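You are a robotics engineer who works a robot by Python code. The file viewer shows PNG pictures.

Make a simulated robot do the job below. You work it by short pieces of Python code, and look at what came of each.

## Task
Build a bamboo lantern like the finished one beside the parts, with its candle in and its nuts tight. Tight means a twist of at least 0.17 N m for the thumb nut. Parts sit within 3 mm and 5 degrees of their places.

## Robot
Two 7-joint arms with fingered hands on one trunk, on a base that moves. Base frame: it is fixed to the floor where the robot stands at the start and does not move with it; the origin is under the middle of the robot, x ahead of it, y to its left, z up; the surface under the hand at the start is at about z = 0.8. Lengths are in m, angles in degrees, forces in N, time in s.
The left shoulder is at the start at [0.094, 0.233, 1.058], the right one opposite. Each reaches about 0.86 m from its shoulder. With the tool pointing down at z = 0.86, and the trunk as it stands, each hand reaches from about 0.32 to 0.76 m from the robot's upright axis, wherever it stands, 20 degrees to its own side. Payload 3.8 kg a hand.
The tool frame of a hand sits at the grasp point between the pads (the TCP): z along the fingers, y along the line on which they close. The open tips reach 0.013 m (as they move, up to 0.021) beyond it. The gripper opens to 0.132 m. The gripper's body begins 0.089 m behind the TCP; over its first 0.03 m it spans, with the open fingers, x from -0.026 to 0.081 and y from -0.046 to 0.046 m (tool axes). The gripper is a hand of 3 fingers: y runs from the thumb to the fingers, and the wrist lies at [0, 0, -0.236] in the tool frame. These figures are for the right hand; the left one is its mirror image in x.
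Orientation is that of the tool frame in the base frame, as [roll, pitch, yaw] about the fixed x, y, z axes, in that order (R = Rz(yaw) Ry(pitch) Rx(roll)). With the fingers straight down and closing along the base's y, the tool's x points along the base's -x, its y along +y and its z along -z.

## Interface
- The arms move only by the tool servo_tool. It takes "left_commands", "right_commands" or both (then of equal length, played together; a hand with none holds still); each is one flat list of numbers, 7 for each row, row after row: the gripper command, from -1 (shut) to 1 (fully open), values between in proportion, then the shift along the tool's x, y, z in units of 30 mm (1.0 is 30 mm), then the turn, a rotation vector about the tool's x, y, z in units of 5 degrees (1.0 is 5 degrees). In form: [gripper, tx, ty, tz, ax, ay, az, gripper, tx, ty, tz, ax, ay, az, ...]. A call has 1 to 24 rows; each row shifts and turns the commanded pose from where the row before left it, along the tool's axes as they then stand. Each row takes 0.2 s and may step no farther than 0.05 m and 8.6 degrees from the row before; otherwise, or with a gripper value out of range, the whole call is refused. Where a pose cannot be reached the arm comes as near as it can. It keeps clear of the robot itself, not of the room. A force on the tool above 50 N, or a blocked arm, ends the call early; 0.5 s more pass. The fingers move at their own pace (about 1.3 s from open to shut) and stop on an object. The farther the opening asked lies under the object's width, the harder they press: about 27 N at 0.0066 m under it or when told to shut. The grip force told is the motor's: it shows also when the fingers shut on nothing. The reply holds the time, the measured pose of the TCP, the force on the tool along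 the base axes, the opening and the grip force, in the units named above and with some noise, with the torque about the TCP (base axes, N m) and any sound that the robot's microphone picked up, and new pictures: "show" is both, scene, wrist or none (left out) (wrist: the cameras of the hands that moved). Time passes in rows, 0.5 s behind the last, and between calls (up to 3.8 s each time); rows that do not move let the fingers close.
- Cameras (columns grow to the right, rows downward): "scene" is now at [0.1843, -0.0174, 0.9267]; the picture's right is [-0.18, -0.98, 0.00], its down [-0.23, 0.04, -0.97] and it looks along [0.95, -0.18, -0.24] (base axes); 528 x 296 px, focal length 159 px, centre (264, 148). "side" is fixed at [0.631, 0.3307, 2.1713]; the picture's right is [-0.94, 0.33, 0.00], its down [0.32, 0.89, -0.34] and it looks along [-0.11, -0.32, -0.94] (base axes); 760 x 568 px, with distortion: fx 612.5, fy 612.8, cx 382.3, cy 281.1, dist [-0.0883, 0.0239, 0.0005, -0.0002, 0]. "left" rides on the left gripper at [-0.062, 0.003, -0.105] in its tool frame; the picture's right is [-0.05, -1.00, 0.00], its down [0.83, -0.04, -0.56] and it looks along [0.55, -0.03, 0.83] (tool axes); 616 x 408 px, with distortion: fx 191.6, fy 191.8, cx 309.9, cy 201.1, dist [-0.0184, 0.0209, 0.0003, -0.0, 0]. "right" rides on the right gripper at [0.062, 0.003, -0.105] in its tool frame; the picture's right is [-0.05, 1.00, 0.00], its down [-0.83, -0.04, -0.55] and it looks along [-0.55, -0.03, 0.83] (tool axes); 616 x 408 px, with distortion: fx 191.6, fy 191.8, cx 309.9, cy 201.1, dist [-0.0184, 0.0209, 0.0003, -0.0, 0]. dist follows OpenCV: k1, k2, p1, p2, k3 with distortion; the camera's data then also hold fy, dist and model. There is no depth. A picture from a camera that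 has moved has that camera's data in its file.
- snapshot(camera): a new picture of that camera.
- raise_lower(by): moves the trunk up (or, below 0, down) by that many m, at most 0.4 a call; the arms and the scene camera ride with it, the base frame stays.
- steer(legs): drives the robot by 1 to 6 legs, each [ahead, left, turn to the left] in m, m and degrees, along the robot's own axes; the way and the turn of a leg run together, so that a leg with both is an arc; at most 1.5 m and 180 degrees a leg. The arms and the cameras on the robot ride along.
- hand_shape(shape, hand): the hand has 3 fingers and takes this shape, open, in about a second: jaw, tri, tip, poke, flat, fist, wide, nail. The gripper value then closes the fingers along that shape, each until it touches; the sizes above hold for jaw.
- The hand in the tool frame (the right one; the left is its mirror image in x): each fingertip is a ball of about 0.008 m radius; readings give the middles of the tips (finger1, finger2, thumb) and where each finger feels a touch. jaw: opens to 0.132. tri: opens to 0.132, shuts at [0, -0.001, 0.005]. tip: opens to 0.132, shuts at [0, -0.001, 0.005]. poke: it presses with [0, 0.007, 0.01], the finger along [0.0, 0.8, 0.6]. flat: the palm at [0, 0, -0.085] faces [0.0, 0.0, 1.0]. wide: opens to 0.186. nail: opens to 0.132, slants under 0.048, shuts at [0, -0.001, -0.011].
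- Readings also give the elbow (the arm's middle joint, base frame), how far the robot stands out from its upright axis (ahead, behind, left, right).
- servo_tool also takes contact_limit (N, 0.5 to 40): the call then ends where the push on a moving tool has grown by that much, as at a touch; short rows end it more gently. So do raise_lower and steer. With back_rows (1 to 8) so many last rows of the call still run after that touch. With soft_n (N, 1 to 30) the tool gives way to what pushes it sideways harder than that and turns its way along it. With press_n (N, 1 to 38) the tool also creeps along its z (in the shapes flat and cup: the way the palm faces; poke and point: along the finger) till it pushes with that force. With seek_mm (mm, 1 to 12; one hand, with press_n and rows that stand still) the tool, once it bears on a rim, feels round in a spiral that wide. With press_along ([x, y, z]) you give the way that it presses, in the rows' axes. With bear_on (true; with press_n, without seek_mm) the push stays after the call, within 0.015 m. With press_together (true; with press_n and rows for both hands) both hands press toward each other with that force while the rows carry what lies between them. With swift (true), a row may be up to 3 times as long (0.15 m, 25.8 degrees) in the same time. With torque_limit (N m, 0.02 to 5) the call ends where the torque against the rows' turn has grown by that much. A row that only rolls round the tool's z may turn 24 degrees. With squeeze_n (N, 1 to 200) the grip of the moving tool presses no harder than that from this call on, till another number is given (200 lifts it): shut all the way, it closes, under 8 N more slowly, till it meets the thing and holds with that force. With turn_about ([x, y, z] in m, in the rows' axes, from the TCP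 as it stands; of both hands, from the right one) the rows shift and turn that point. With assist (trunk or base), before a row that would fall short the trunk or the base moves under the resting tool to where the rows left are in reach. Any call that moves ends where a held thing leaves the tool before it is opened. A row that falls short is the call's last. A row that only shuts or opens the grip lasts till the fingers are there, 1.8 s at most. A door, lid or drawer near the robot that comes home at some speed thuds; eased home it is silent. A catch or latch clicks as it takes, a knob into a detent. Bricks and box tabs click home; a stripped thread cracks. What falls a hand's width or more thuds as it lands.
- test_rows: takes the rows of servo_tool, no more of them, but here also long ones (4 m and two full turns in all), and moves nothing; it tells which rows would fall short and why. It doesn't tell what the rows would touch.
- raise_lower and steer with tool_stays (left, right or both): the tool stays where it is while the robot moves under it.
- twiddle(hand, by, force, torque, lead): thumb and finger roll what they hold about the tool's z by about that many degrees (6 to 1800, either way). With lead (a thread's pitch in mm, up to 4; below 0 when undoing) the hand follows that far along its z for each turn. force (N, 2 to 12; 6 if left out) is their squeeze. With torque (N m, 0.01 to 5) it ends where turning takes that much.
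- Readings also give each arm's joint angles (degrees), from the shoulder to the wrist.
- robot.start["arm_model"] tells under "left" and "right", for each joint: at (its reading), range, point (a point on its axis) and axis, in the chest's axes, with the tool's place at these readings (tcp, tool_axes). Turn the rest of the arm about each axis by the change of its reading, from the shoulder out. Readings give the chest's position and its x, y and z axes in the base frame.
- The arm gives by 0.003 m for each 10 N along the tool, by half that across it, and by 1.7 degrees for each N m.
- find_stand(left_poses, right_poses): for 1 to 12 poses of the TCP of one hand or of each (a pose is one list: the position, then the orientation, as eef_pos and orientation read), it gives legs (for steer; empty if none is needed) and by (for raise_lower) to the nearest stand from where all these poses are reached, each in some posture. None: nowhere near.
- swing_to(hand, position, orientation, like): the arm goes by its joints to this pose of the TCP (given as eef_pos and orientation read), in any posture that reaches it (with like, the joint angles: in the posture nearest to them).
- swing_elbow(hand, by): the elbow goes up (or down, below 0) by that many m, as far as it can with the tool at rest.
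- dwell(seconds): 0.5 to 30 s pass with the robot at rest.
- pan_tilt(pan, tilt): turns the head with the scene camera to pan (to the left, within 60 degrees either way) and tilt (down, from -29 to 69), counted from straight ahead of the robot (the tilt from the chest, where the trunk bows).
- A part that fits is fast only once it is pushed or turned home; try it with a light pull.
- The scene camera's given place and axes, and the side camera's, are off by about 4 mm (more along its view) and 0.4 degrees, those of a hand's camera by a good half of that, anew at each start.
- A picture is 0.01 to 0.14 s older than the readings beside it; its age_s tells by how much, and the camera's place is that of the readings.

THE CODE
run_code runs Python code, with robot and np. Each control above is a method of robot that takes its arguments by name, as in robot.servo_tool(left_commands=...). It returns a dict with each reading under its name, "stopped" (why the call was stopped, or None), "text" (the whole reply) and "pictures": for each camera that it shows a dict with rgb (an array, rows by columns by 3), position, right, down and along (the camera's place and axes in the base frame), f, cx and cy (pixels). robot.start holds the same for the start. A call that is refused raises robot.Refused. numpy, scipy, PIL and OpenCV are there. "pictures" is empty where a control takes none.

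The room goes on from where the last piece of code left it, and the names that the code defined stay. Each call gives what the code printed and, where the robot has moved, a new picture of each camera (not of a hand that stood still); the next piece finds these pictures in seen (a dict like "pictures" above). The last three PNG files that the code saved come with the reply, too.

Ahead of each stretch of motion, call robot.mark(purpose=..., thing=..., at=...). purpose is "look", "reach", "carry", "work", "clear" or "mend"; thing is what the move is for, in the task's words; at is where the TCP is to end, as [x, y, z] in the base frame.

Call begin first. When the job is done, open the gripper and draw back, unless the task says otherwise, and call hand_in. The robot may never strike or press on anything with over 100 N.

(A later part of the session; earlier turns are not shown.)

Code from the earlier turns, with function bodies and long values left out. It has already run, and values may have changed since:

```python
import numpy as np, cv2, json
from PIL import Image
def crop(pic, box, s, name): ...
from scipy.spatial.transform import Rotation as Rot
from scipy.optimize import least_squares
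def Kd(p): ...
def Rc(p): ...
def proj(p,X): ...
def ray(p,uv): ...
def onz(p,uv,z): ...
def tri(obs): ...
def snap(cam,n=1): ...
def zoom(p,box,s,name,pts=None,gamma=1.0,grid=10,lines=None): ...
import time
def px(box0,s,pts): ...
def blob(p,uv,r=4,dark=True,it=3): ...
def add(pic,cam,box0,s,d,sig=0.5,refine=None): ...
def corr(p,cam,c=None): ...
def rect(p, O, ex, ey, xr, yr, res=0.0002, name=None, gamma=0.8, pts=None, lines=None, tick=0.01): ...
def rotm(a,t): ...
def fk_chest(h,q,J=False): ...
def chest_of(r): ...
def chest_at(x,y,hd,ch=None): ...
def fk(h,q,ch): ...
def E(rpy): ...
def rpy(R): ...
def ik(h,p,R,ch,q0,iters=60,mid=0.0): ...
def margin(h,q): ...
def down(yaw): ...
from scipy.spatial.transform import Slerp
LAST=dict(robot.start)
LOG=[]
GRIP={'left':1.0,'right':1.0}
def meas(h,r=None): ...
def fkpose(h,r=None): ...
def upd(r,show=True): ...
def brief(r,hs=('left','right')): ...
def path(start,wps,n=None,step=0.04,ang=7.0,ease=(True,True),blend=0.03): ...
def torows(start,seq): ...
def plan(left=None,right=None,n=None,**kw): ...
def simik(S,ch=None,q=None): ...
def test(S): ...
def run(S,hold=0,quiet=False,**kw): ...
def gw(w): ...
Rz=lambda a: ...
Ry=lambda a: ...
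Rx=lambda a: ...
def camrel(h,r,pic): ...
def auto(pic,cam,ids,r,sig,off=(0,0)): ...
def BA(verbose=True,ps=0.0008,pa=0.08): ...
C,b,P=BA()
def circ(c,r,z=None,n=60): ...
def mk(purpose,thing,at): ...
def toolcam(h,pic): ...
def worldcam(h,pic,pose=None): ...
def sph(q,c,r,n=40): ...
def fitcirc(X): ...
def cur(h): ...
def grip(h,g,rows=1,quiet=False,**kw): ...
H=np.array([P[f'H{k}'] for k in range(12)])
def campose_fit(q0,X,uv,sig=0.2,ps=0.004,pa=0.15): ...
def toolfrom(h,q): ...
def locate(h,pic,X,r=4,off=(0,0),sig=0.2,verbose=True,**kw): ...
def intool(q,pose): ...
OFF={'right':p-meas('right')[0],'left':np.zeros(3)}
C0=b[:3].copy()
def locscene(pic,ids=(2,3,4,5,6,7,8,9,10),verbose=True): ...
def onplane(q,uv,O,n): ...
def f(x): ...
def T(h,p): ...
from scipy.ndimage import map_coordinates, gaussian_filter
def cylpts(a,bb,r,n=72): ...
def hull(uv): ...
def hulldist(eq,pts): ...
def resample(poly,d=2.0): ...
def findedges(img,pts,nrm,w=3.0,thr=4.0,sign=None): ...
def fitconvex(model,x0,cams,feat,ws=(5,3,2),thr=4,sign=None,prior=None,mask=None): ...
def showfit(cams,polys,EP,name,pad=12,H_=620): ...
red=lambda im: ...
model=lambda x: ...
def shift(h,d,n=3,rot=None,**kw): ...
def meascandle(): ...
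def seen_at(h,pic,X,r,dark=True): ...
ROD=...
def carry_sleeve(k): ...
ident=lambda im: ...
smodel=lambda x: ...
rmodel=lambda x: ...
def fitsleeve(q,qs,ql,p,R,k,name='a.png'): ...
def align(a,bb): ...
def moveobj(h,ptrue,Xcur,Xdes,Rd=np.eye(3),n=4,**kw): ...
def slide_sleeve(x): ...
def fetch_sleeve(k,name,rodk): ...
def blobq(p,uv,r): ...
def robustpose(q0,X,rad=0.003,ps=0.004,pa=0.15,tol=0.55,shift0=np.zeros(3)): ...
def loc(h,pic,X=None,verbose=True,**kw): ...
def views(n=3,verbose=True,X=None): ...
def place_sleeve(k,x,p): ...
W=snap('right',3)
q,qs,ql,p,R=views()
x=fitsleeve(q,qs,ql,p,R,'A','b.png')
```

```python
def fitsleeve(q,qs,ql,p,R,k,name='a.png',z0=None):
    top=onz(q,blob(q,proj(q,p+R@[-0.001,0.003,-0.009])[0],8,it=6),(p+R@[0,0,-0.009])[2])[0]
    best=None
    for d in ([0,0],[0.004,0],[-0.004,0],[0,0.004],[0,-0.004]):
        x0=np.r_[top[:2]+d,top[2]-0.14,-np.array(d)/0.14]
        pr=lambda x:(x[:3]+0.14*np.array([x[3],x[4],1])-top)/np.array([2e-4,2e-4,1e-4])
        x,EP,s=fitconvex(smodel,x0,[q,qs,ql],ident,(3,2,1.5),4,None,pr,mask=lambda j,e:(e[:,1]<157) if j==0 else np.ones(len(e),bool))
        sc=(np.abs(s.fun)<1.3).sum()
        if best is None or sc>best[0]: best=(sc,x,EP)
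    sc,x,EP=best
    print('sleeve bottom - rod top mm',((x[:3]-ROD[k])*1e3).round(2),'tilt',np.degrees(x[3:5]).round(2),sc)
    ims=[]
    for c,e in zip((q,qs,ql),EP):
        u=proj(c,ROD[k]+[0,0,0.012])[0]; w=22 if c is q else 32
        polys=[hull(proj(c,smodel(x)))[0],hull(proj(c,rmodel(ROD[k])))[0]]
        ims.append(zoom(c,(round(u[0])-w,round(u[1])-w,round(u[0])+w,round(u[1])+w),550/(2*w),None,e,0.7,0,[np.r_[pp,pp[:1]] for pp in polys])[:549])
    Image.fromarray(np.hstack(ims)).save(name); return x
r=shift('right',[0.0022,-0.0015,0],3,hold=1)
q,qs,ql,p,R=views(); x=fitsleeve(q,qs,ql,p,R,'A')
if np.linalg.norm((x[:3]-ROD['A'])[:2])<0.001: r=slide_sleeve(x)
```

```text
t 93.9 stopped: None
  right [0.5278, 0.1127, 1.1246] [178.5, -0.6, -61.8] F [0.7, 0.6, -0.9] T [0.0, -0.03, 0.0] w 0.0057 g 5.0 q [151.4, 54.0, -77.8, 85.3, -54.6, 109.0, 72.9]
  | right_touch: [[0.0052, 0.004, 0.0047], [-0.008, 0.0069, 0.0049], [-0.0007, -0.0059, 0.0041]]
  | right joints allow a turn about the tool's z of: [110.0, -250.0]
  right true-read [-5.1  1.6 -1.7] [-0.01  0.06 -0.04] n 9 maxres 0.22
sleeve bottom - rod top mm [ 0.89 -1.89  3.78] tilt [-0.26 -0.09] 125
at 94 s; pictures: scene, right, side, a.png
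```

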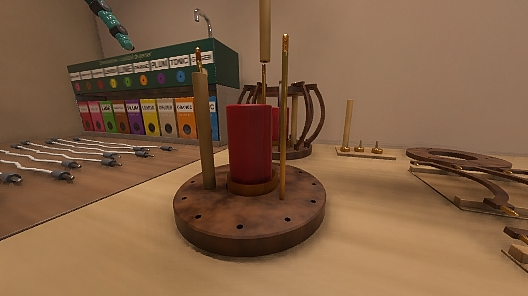

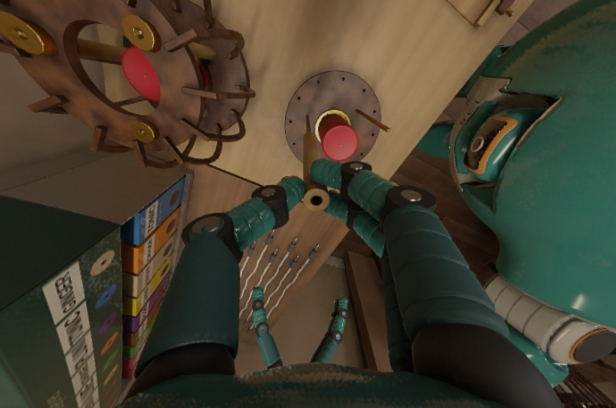

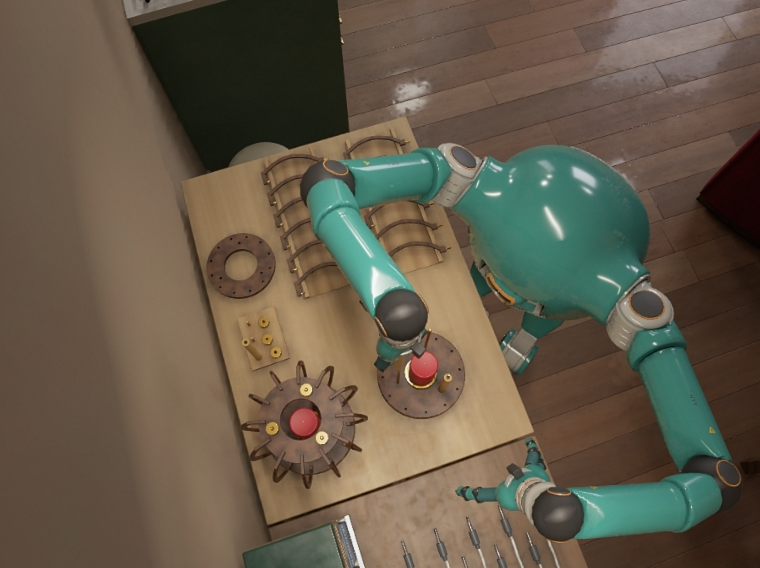

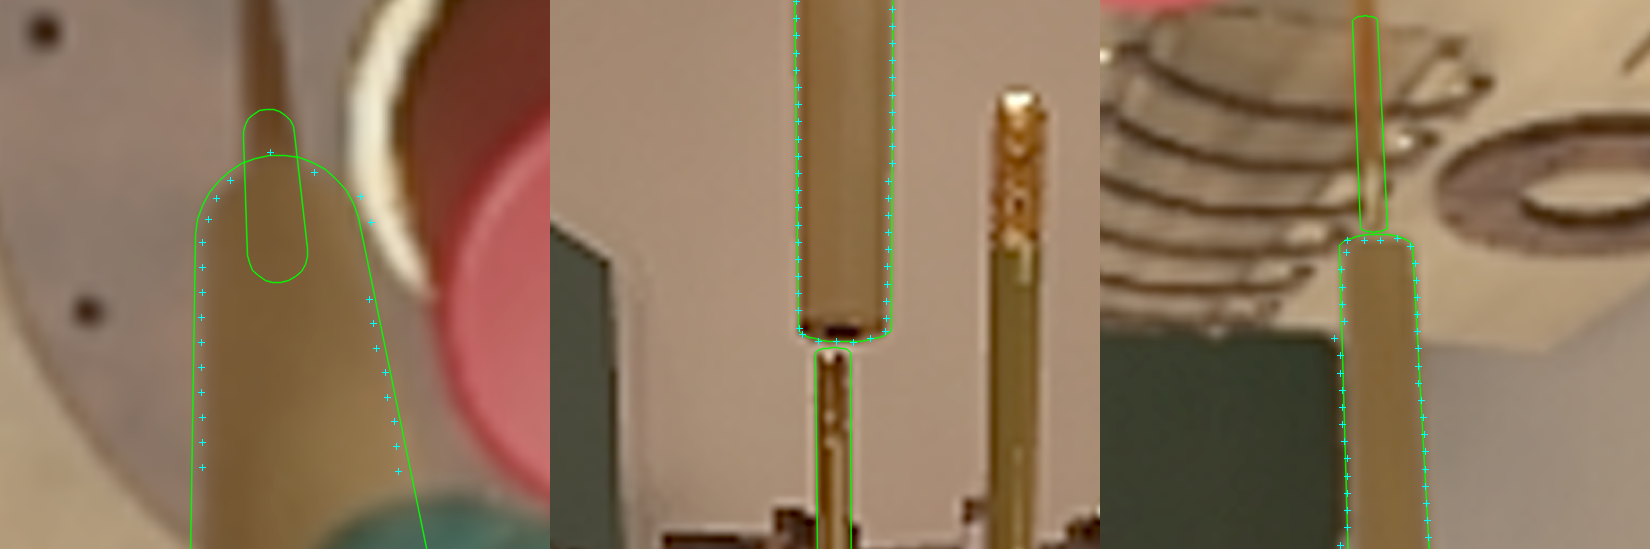

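```python
CUM={}
_servo=robot.servo_tool
def servo(**kw):
    r=_servo(**kw)
    for h in ('left','right'):
        if h+'_commands' in kw and h in CUM:
            p,R=CUM[h]
            for row in np.array(kw[h+'_commands']).reshape(-1,7):
                p=p+R@row[1:4]*0.03; R=R@Rot.from_rotvec(np.radians(row[4:]*5)).as_matrix()
            CUM[h]=(p,R)
            if r['stopped'] or 'press_n' in kw or 'soft_n' in kw: CUM.pop(h)
    return r
def run(S,hold=0,quiet=False,**kw):
    S={h:list(s)+[s[-1]]*hold for h,s in S.items()}
    N=len(next(iter(S.values()))); k=int(np.ceil(N/24)); m=int(np.ceil(N/k)); r=None
    rows={h:torows(cur(h),S[h]) for h in S}
    for i in range(0,N,m):
        a={h+'_commands':sum(rows[h][i:i+m],[]) for h in S}
        r=upd(servo(**a,**kw),False)
        for h in S: GRIP[h]=S[h][i:i+m][-1][2]
        if r['stopped']: break
    if not quiet: brief(r,list(S))
    return r
def track(h,p,R):
    if h in CUM: print('  true-cmd mm',((p-CUM[h][0])*1e3).round(2),np.degrees(Rot.from_matrix(R@CUM[h][1].T).as_rotvec()).round(2))
    else: CUM[h]=(p.copy(),R.copy())
track('right',p,R)
r=shift('right',[-0.0006,0.0013,-0.0015],3,hold=2)
q,qs,ql,p,R=views(); track('right',p,R); x=fitsleeve(q,qs,ql,p,R,'A')
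if np.linalg.norm((x[:3]-ROD['A'])[:2])<0.0012: r=slide_sleeve(x)
```

```text
t 95.0 stopped: None
  right [0.5254, 0.116, 1.1221] [178.4, -0.6, -61.9] F [1.1, 0.0, -0.2] T [0.02, 0.01, 0.0] w 0.0057 g 4.4 q [151.2, 53.7, -77.8, 85.3, -54.7, 108.8, 73.1]
  | left_mean force: [-0.67, -0.12, -0.22]
  | right_mean force: [0.12, 0.0, -0.04]
  | right_touch: [[0.0048, 0.0041, 0.005], [-0.0082, 0.0068, 0.0049], [-0.001, -0.0049, 0.0043]]
  | right joints allow a turn about the tool's z of: [110.0, -250.0]
  right true-read [-3.   0.3 -0.9] [-0.    0.04  0.01] n 9 maxres 0.22
  true-cmd mm [ 0.32  0.74 -0.21] [-0.04  0.07 -0.05]
sleeve bottom - rod top mm [-0.2   0.64  0.87] tilt [ 0.   -0.29] 133
t 96.9 stopped: stopped in row 5 (right hand): the force on the tool changed by as much as was asked; the commanded pose now lies on the row's line, as far along as the tool got
  right [0.5256, 0.1161, 1.1079] [178.4, -0.6, -61.9] F [-0.7, -0.7, 0.8] T [0.03, -0.01, 0.01] w 0.0067 g 5.4 q [149.7, 54.3, -78.0, 87.8, -55.5, 106.9, 73.8]
  | right_touch: [[0.0049, 0.0038, 0.0044], [-0.0082, 0.0075, 0.0051], [-0.0015, -0.0067, 0.0041]]
  | right joints allow a turn about the tool's z of: [110.0, -250.0]
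  | stopped in row 5 (right hand): the force on the tool changed by as much as was asked; the commanded pose now lies on the row's line, as far along as the tool got
at 97 s; pictures: scene, right, side, a.png
```

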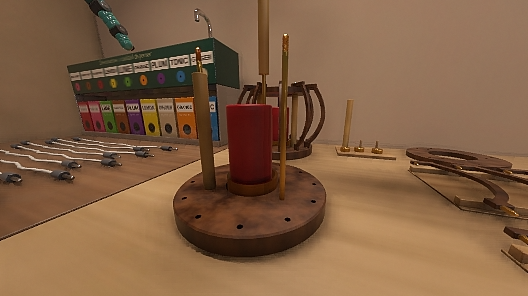

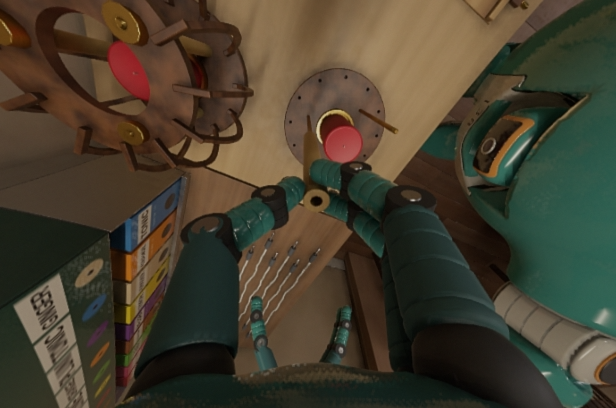

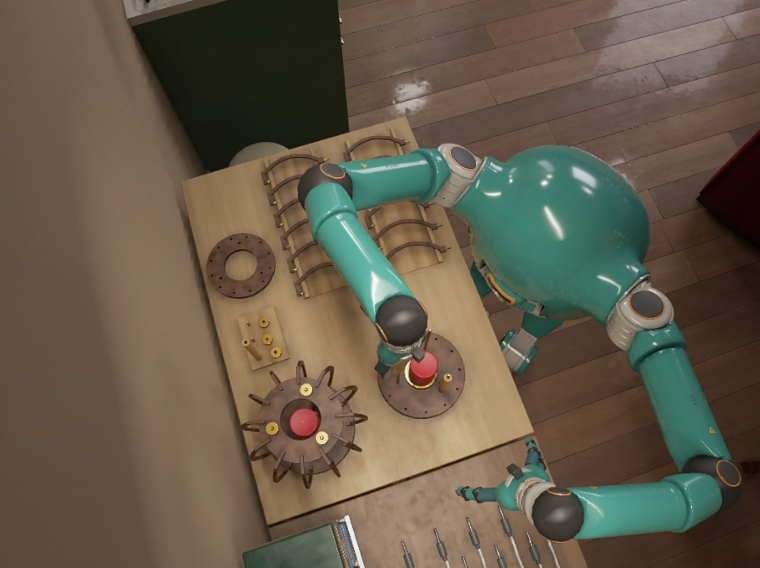

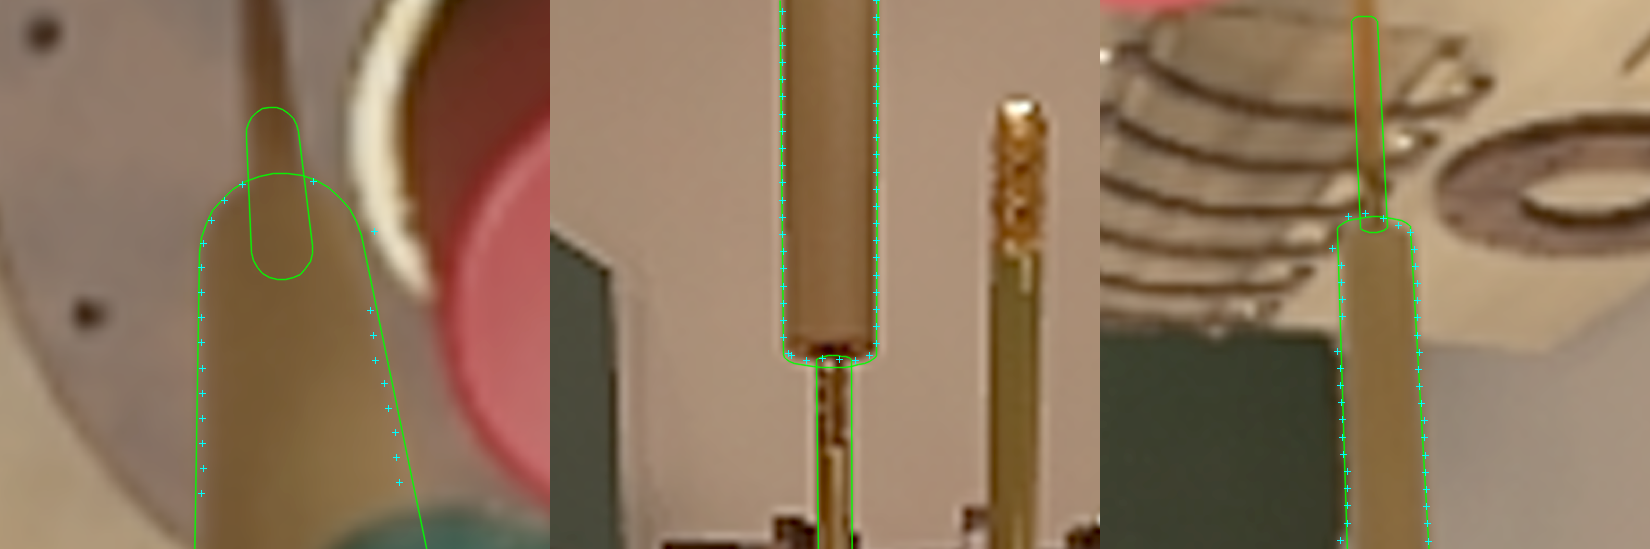

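```python
q,qs,ql,p,R=views(); x=fitsleeve(q,qs,ql,p,R,'A')
def slide_rest(x):
    pm,Rm=meas('right'); D=x[2]-C0[2]
    S={'right':[(pm+[0,0,-d],Rm,-1) for d in np.r_[0.004,0.012,np.linspace(0.012,D-0.008,12)[1:]]]}
    r=run(S,quiet=True)
    if r['stopped']: brief(r,['right']); return r
    r=shift('right',[0,0,-0.0095],4,contact_limit=3.5); print('went down',pm[2]-meas('right')[0][2],'of',D); return r
if np.linalg.norm((x[:3]-ROD['A'])[:2])<0.0012 and x[2]<ROD['A'][2]-0.008: r=slide_rest(x)
zoom(snap('left',3),(255,140,365,300),5,'b.png',gamma=0.7)
```

```text
right true-read [-2.4  1.1 -3.1] [0.01 0.02 0.07] n 9 maxres 0.17
sleeve bottom - rod top mm [  0.77   0.71 -14.33] tilt [-0.12  0.01] 145
t 101.2 stopped: None
  right [0.5261, 0.1151, 0.9549] [178.4, -0.5, -61.9] F [-1.8, 1.9, -0.2] T [-0.01, 0.0, -0.05] w 0.0068 g 6.7 q [136.3, 57.2, -82.9, 106.4, -66.1, 89.7, 80.1]
  | right_touch: [[0.0056, 0.0046, 0.0047], [-0.0075, 0.0065, 0.004], [0.0005, -0.0061, 0.0032]]
  | right joints allow a turn about the tool's z of: [110.0, -260.0]
went down 0.15300000000000014 of 0.15149814009046858
at 101 s; pictures: scene, right, side, a.png, b.png
```

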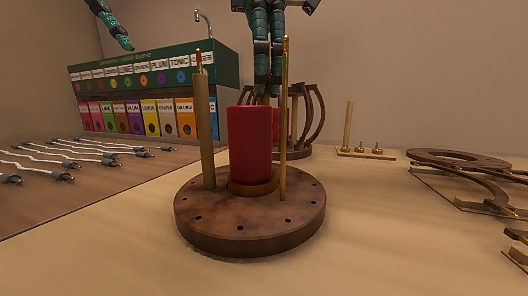

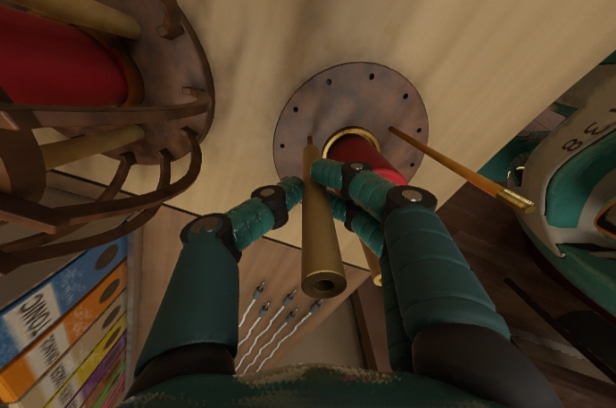

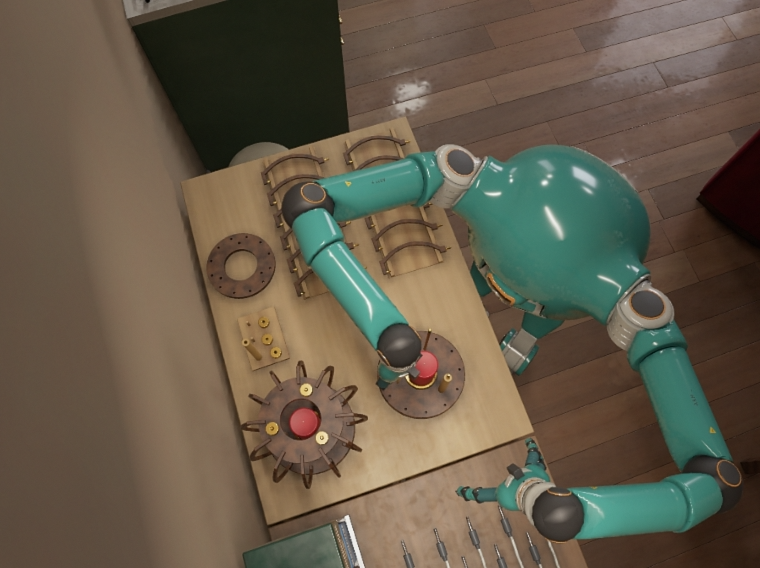

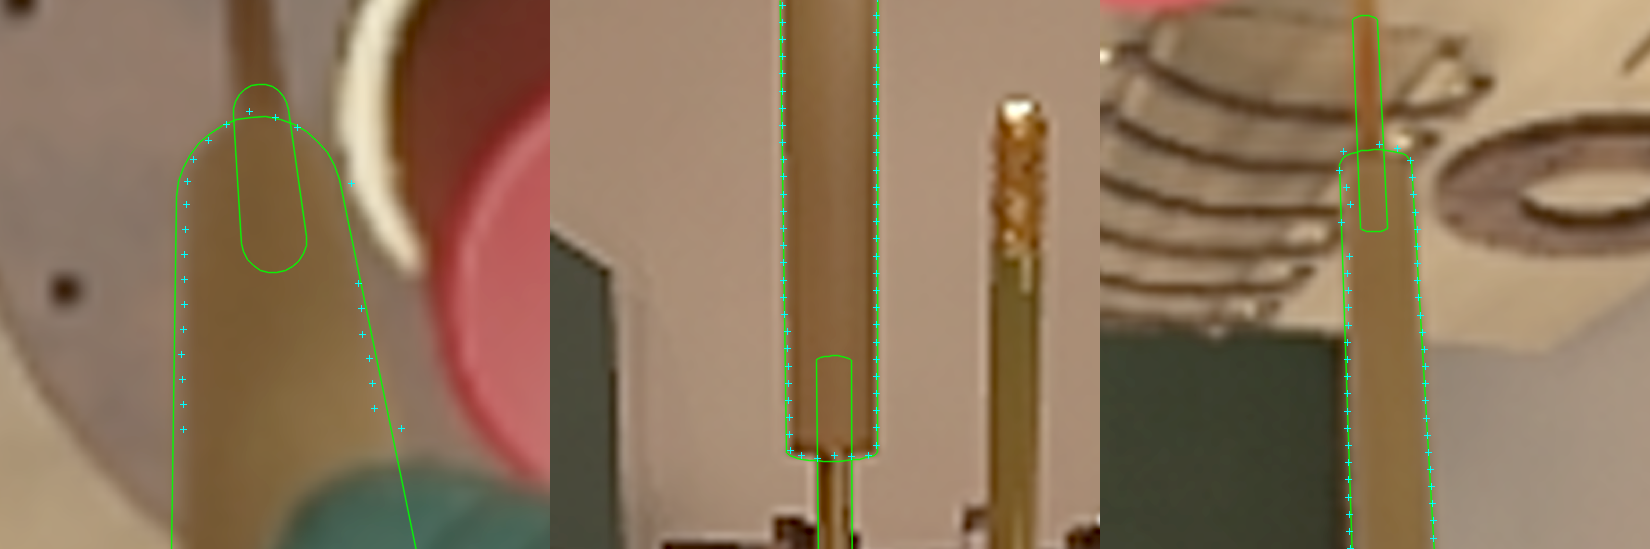

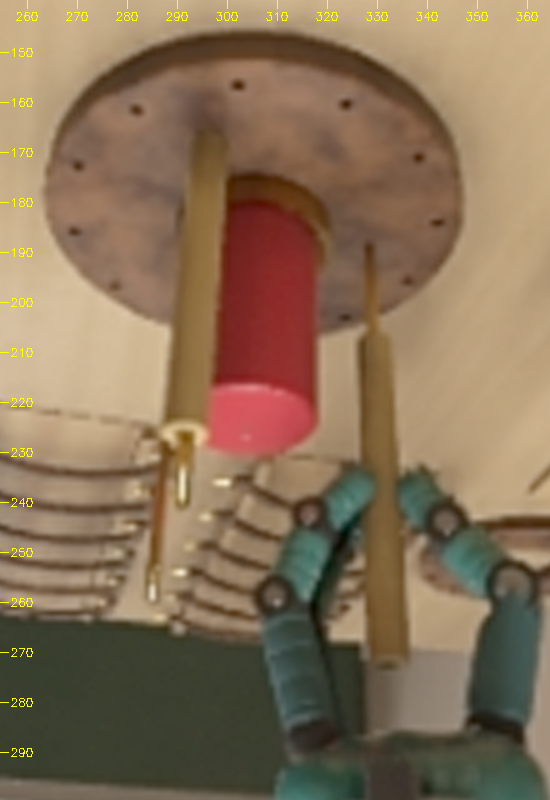

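```python
mk('mend','second sleeve',meas('right')[0])
r=upd(servo(right_commands=[gw(0.012),0,0,0,0,0,0]*1+[gw(0.022),0,0,0,0,0,0]*2),False); GRIP['right']=gw(0.022); brief(r,['right'])
zoom(snap('left',3),(255,140,365,300),5,'b.png',gamma=0.7)
q,qs,ql,p,R=views()
```

```text
t 102.5 stopped: None
  right [0.5245, 0.1146, 0.9562] [178.4, -0.6, -61.9] F [0.1, 0.1, -0.6] T [0.03, -0.01, 0.02] w 0.0226 g 0.1 q [136.3, 57.2, -82.9, 106.4, -66.1, 89.8, 80.1]
  | left_mean force: [0.04, -0.07, 0.09]
  | right_mean force: [-0.56, 0.86, 0.29]
  | right joints allow a turn about the tool's z of: [110.0, -260.0]
  right true-read [-1.6  1.4 -3.1] [-0.    0.07  0.04] n 7 maxres 0.38
at 103 s; pictures: scene, right, side, b.png
```

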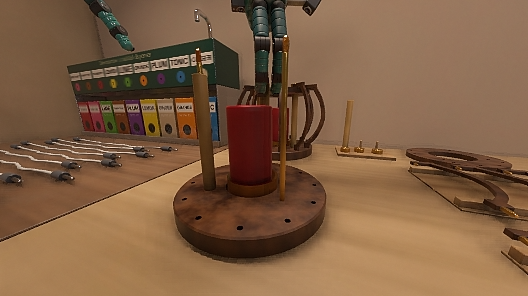

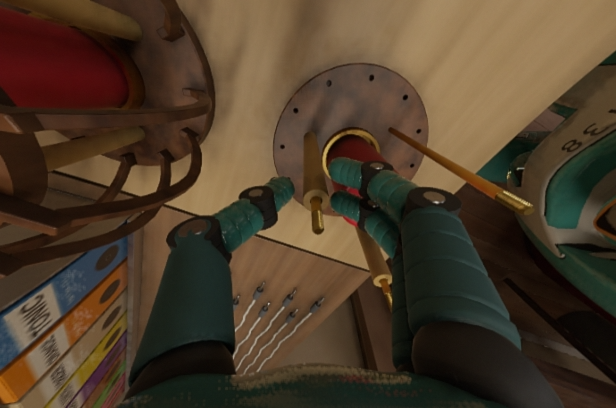

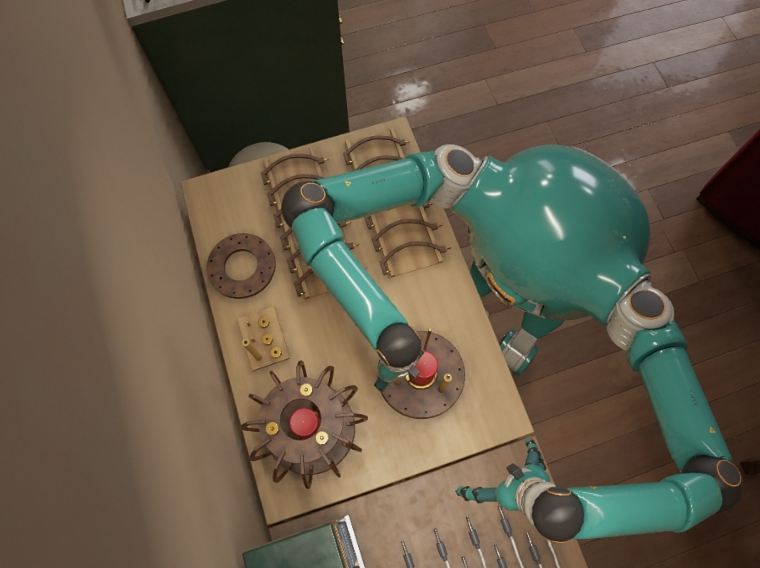

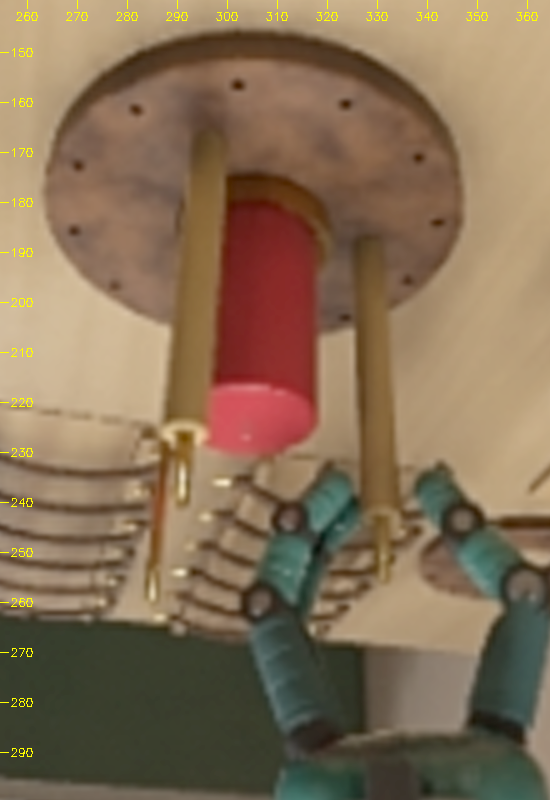

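```python
def basecheck(n=3):
    Sd=snap('side',n); q0=corr(Sd,'side'); K=[];UV=[]
    for i in range(12):
        u,c,sd=blobq(Sd,proj(q0,H[i])[0],2.5)
        if c>0.15 and sd<0.4: K.append(i); UV.append(u)
    X=onz(q0,UV,C0[2]); K=np.array(K)
    f=lambda x:(((H[K]-C0)@Rz(x[2]).T+C0)[:,:2]+x[:2]*1e-3-X[:,:2]).ravel()*1e3
    s=least_squares(f,[0,0,0],loss='soft_l1',f_scale=0.4); print('base shift mm, deg',s.x.round(2),'n',len(K)); return s.x
fetch_sleeve('S2','third sleeve','C')
basecheck()
r=carry_sleeve('C')
q,qs,ql,p,R=views(); track('right',p,R); x=fitsleeve(q,qs,ql,p,R,'C')
```

```text
test: every row is in reach
right fingertips at the last pose, as now bent (base frame): [[0.779, -0.06, 0.976], [0.778, -0.036, 0.976], [0.825, -0.047, 0.977]]
t 106.8 stopped: None
  right [0.8006, -0.0469, 0.981] [179.6, -0.1, -88.1] F [-0.1, 0.5, 0.2] T [-0.02, 0.01, 0.01] w 0.0309 g 0.0 q [129.8, 73.0, -86.3, 66.8, -74.4, 99.8, 50.8]
  | right joints allow a turn about the tool's z of: [120.0, -220.0]
off plan [-0.0012 -0.0003  0.    ]
t 108.1 stopped: None
  right [0.8007, -0.0479, 0.9412] [-179.8, 0.1, -88.0] F [0.6, 0.1, 0.0] T [-0.03, -0.01, -0.04] w 0.0272 g 0.1 q [125.7, 74.7, -86.4, 71.8, -75.3, 94.7, 52.7]
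  | right joints allow a turn about the tool's z of: [120.0, -220.0]
sleeve top in tool [ 0.0007  0.0021 -0.0101]
t 109.4 stopped: None
  right [0.8007, -0.0479, 0.9417] [-179.8, 0.1, -88.0] F [-0.7, 1.0, 0.4] T [0.05, -0.01, -0.03] w 0.0071 g 3.9 q [125.8, 74.7, -86.4, 71.7, -75.2, 94.7, 52.7]
  | left_mean force: [-0.14, -0.05, -0.03]
  | right_mean force: [0.08, -0.1, 0.12]
  | right_touch: [-, [-0.009, 0.0085, 0.0054], [-0.0038, -0.0049, 0.0041]]
  | right joints allow a turn about the tool's z of: [120.0, -220.0]
  tips [[0.0115, 0.0061, 0.0052], [-0.0118, 0.0149, 0.0051], [0.0001, -0.0131, 0.0033]]
t 110.9 stopped: None
  right [0.8003, -0.0471, 0.9781] [-179.8, 0.2, -88.0] F [-0.1, 0.2, -0.5] T [-0.02, 0.0, 0.0] w 0.0055 g 5.1 q [131.0, 73.8, -88.4, 68.4, -73.6, 98.3, 51.2]
  | right_touch: [[0.0043, 0.0039, 0.0046], [-0.0086, 0.0087, 0.0053], [-0.0029, -0.0039, 0.0037]]
  | right joints allow a turn about the tool's z of: [120.0, -220.0]
base shift mm, deg [-0.15 -0.17 -0.  ] n 12
  test: every row is in reach
right fingertips at the last pose, as now bent (base frame): [[0.443, 0.05, 1.13], [0.423, 0.067, 1.129], [0.452, 0.068, 1.13]]
t 115.1 stopped: None
  right [0.4417, 0.063, 1.1331] [179.8, -0.5, -62.1] F [0.2, -0.1, -0.5] T [-0.02, 0.02, -0.02] w 0.0042 g 6.9 q [156.3, 59.7, -73.3, 103.5, -45.7, 105.5, 88.4]
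  | right_touch: [[0.0038, 0.0035, 0.0043], [-0.0088, 0.009, 0.0051], [-0.003, -0.0038, 0.0034]]
  | right joints allow a turn about the tool's z of: [90.0, -270.0]
  right true-read [-2.8  2.4 -1.3] [0.02 0.02 0.03] n 9 maxres 0.22
sleeve bottom - rod top mm [ 2.81 -0.76 11.52] tilt [-1.83 -1.16] 116
at 115 s; pictures: scene, right, side, a.png
```

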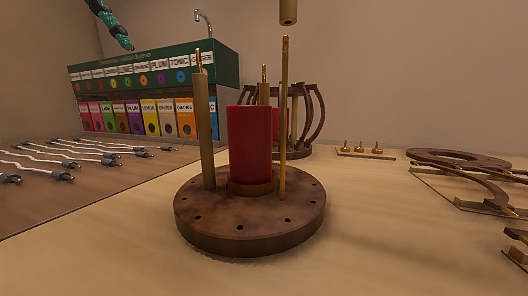

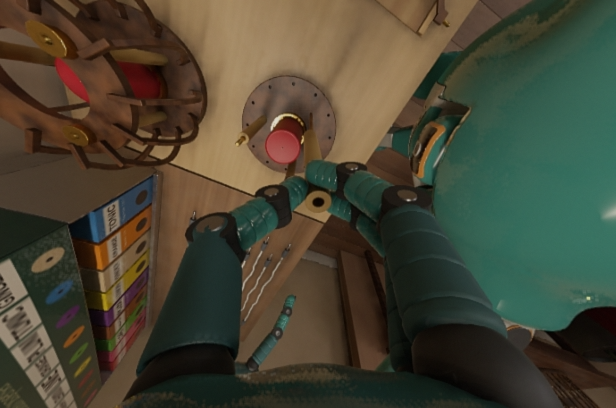

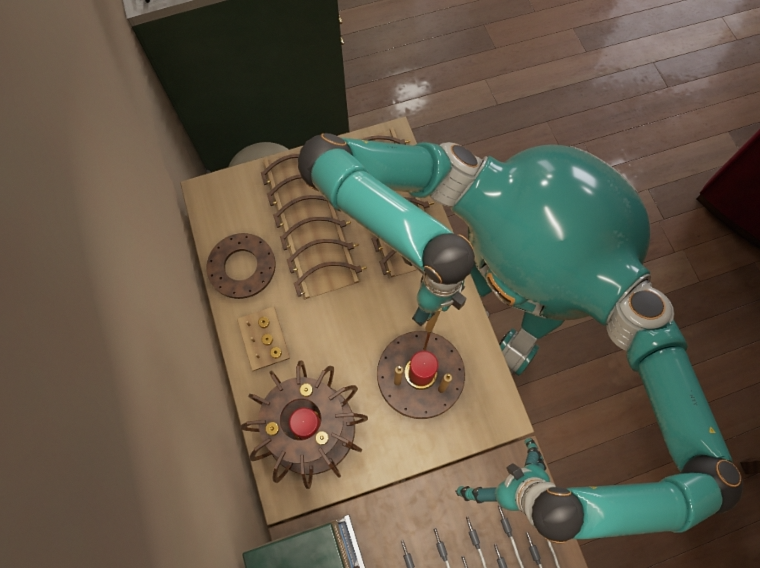

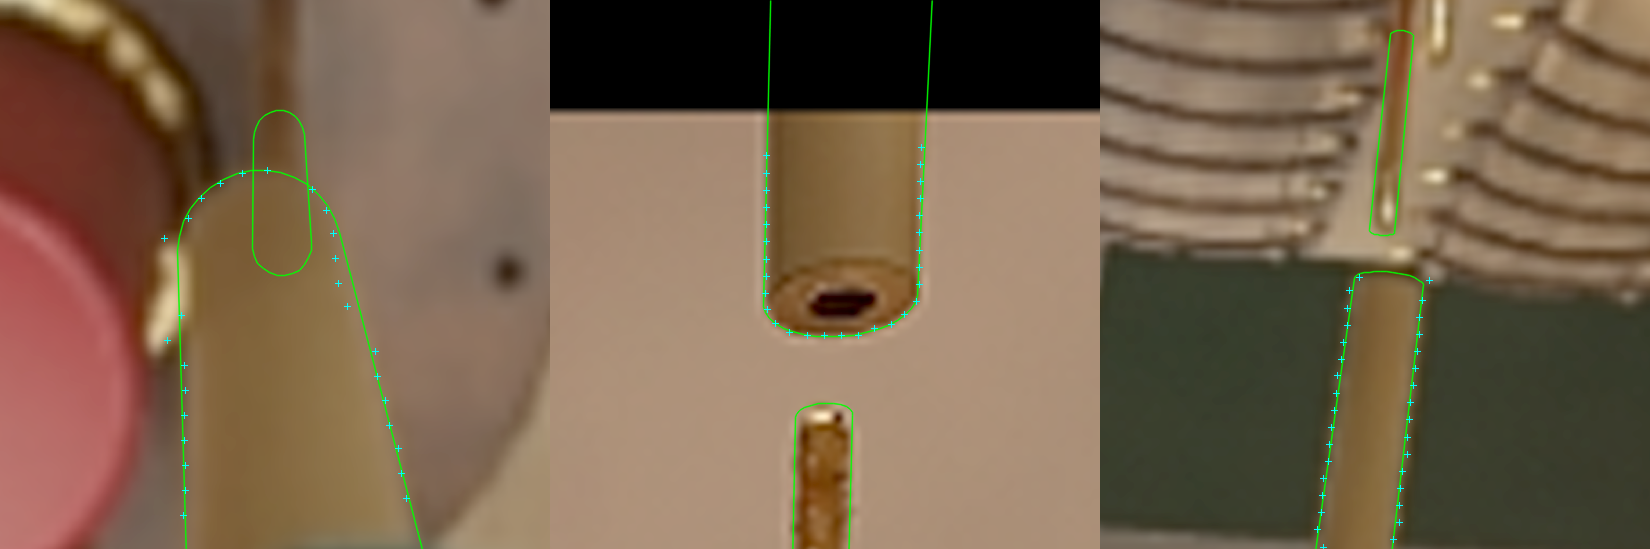

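```python
r=moveobj('right',p,x[:3],ROD['C']+[0,0,0.003],align([x[3],x[4],1],[0,0,1]),4,hold=2,quiet=True)
q,qs,ql,p,R=views(); track('right',p,R); x=fitsleeve(q,qs,ql,p,R,'C')
e=(ROD['C']-x[:3])[:2]
if np.linalg.norm(e)<0.0016:
    pm,Rm=meas('right'); e3=np.r_[e*0.8,0]
    S={'right':[(pm+e3+[0,0,-d],Rm,-1) for d in (0.001,0.003,0.006,0.009,0.013,0.018)]}
    r=run(S,contact_limit=3.5)
    q,qs,ql,p,R=views(); track('right',p,R); x=fitsleeve(q,qs,ql,p,R,'C')
```

```text
right true-read [-2.7  0.4 -1.5] [-0.    0.01  0.05] n 11 maxres 0.2
  true-cmd mm [-0.2  -1.07  1.04] [ 0.65 -0.06  0.  ]
sleeve bottom - rod top mm [0.35 2.41 4.47] tilt [-0.28 -0.17] 110
at 117 s; pictures: scene, right, side, a.png
```

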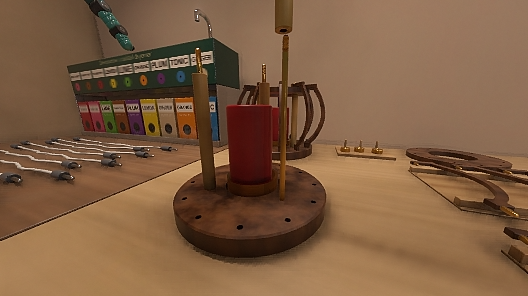

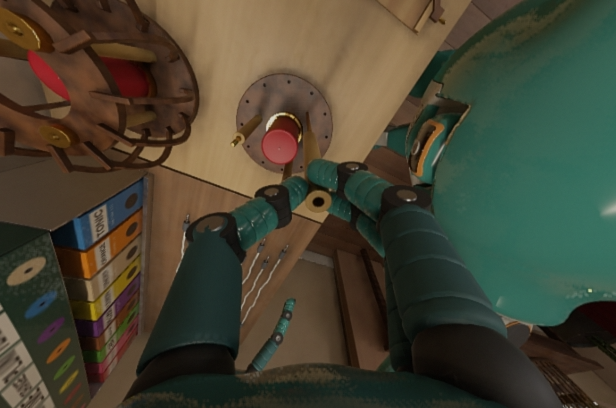

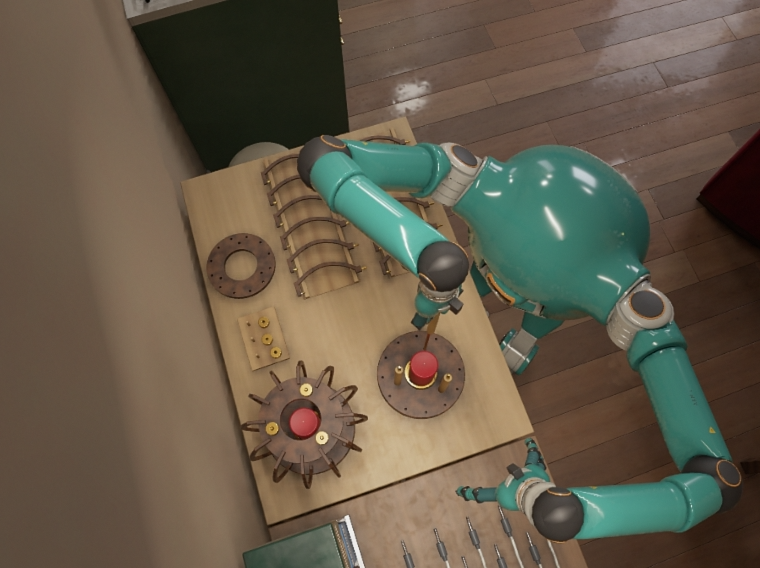

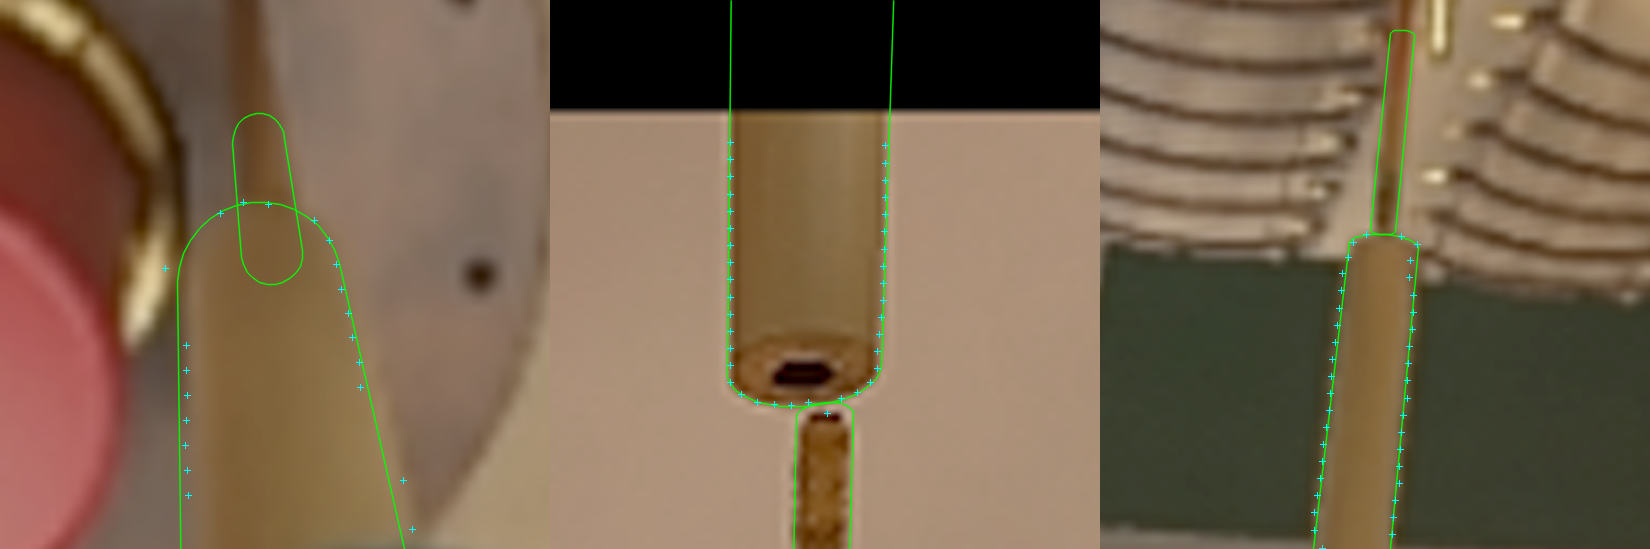

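```python
import re, ast
def tipsat(h,t):
    txt=robot.test_rows(**{h+'_commands':[GRIP[h]]+[float(a)/0.03 for a in t]+[0,0,0]})['text']
    m=re.search(r'base frame\): (\[\[.*\]\])',txt); return np.array(ast.literal_eval(m.group(1))) if m else txt
t0=time.time()
for t_ in ([0,0,0],[1,0,0],[0,1,0]): print(tipsat('right',t_))
print(time.time()-t0); print(LAST['right_eef_pos'],LAST['right_orientation'],LAST['right_fingertips'])
```

```text
[[0.444 0.053 1.121]
 [0.425 0.07  1.121]
 [0.453 0.072 1.121]]
[[ 0.914 -0.829  1.127]
 [ 0.895 -0.812  1.127]
 [ 0.923 -0.811  1.127]]
[[-0.438 -0.416  1.159]
 [-0.457 -0.399  1.159]
 [-0.429 -0.398  1.159]]
2.145709276199341
[0.4427, 0.0673, 1.1258] [178.0, -0.1, -62.1] [[0.0119, 0.0045, 0.005], [-0.0123, 0.0146, 0.0046], [-0.0001, -0.0107, 0.0042]]
at 117 s; pictures: scene, side
```

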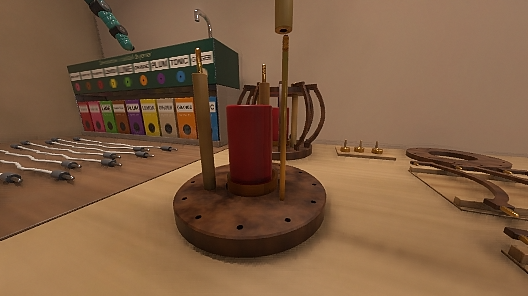

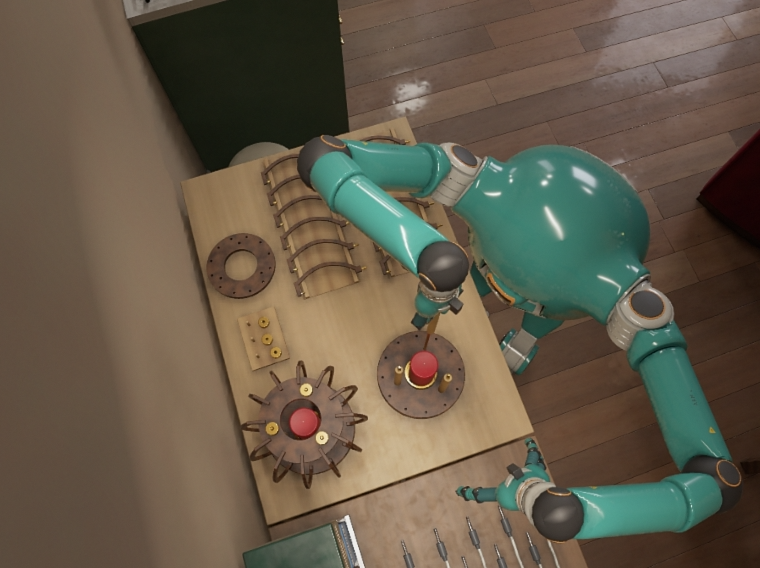

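```python
def cmdpose(h):
    t0=tipsat(h,[0,0,0]); X=(tipsat(h,[3,0,0])-t0).mean(0)/3; Y=(tipsat(h,[0,3,0])-t0).mean(0)/3
    R=np.c_[X,Y,np.cross(X,Y)]; u,s,vt=np.linalg.svd(R); R=u@vt
    return (t0-np.array(LAST[h+'_fingertips'])@R.T).mean(0),R
def cur(h):
    if h not in CUM: CUM[h]=cmdpose(h)
    return CUM[h][0],CUM[h][1],GRIP[h]
def shift(h,d,n=3,rot=None,**kw):
    p,R,_=cur(h); d=np.array(d,float); R2=R if rot is None else rot@R
    sl=Slerp([0,1],Rot.from_matrix([R,R2]))
    return run({h:[(p+d*(k+1)/n,sl((k+1)/n).as_matrix(),GRIP[h]) for k in range(n)]},**kw)
TRK=[]
def track(h,p,R):
    pc,Rcm,_=cur(h); d=(p-pc)*1e3; a=np.degrees(Rot.from_matrix(R@Rcm.T).as_rotvec()); TRK.append((h,pc,d,a))
    print('  true-cmd mm',d.round(2),a.round(2))
CUM.clear(); track('right',p,R)
e=(ROD['C']-x[:3])[:2]
r=shift('right',np.r_[e*0.85,-0.002],3,hold=1,quiet=True)
q,qs,ql,p,R=views(); track('right',p,R); x=fitsleeve(q,qs,ql,p,R,'C')
e=(ROD['C']-x[:3])[:2]
if np.linalg.norm(e)<0.0015:
    pm,Rm,_=cur('right'); e3=np.r_[e*0.7,0]
    S={'right':[(pm+e3+[0,0,-d],Rm,-1) for d in (0.001,0.003,0.006,0.009,0.013,0.018)]}
    r=run(S,contact_limit=3.5)
    q,qs,ql,p,R=views(); track('right',p,R); x=fitsleeve(q,qs,ql,p,R,'C')
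```

```text
Traceback (most recent call last):
  File "code57", line 15, in track
    pc,Rcm,_=cur(h); d=(p-pc)*1e3; a=np.degrees(Rot.from_matrix(R@Rcm.T).as_rotvec()); TRK.append((h,pc,d,a))
             ~~~^^^
  File "code57", line 7, in cur
    if h not in CUM: CUM[h]=cmdpose(h)
                            ~~~~~~~^^^
  File "code57", line 3, in cmdpose
    t0=tipsat(h,[0,0,0]); X=(tipsat(h,[3,0,0])-t0).mean(0)/3; Y=(tipsat(h,[0,3,0])-t0).mean(0)/3
                             ~~~~~~^^^^^^^^^^^
  File "code56", line 4, in tipsat
    txt=robot.test_rows(**{h+'_commands':[GRIP[h]]+[float(a)/0.03 for a in t]+[0,0,0]})['text']
        ~~~~~~~~~~~~~~~^^^^^^^^^^^^^^^^^^^^^^^^^^^^^^^^^^^^^^^^^^^^^^^^^^^^^^^^^^^^^^^^
Refused: 100.0 is not a number from -50 to 50
at 117 s; pictures: scene, side
```

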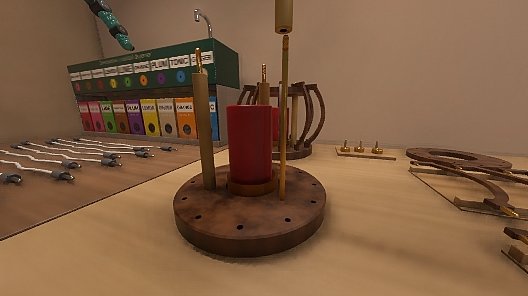

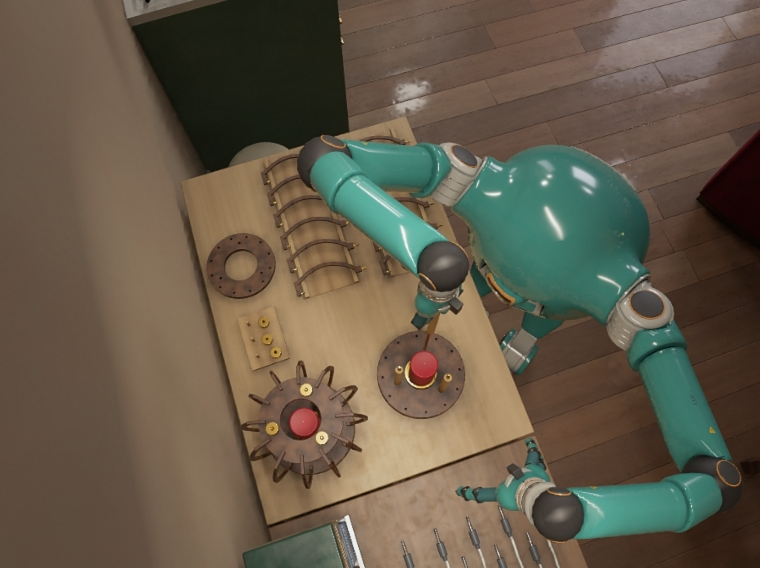

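```python
def cmdpose(h):
    t0=tipsat(h,[0,0,0]); X=(tipsat(h,[1.4,0,0])-t0).mean(0)/1.4; Y=(tipsat(h,[0,1.4,0])-t0).mean(0)/1.4
    R=np.c_[X,Y,np.cross(X,Y)]; u,s,vt=np.linalg.svd(R); R=u@vt
    return (t0-np.array(LAST[h+'_fingertips'])@R.T).mean(0),R
CUM.clear(); track('right',p,R)
e=(ROD['C']-x[:3])[:2]
r=shift('right',np.r_[e*0.85,-0.002],3,hold=1,quiet=True)
q,qs,ql,p,R=views(); track('right',p,R); x=fitsleeve(q,qs,ql,p,R,'C')
e=(ROD['C']-x[:3])[:2]
if np.linalg.norm(e)<0.0015:
    pm,Rm,_=cur('right'); e3=np.r_[e*0.7,0]
    S={'right':[(pm+e3+[0,0,-d],Rm,-1) for d in (0.001,0.003,0.006,0.009,0.013,0.018)]}
    r=run(S,contact_limit=3.5)
    q,qs,ql,p,R=views(); track('right',p,R); x=fitsleeve(q,qs,ql,p,R,'C')
```

```text
true-cmd mm [-3.32  1.46 -1.23] [ 0.31 -0.04 -0.09]
  right true-read [-3.1  1.1 -3.9] [-0.    0.05  0.04] n 10 maxres 0.19
  true-cmd mm [-2.72  1.5  -1.26] [ 0.32 -0.01 -0.  ]
sleeve bottom - rod top mm [ 0.39 -2.01  2.7 ] tilt [-0.31 -0.28] 113
at 118 s; pictures: scene, side, a.png
```

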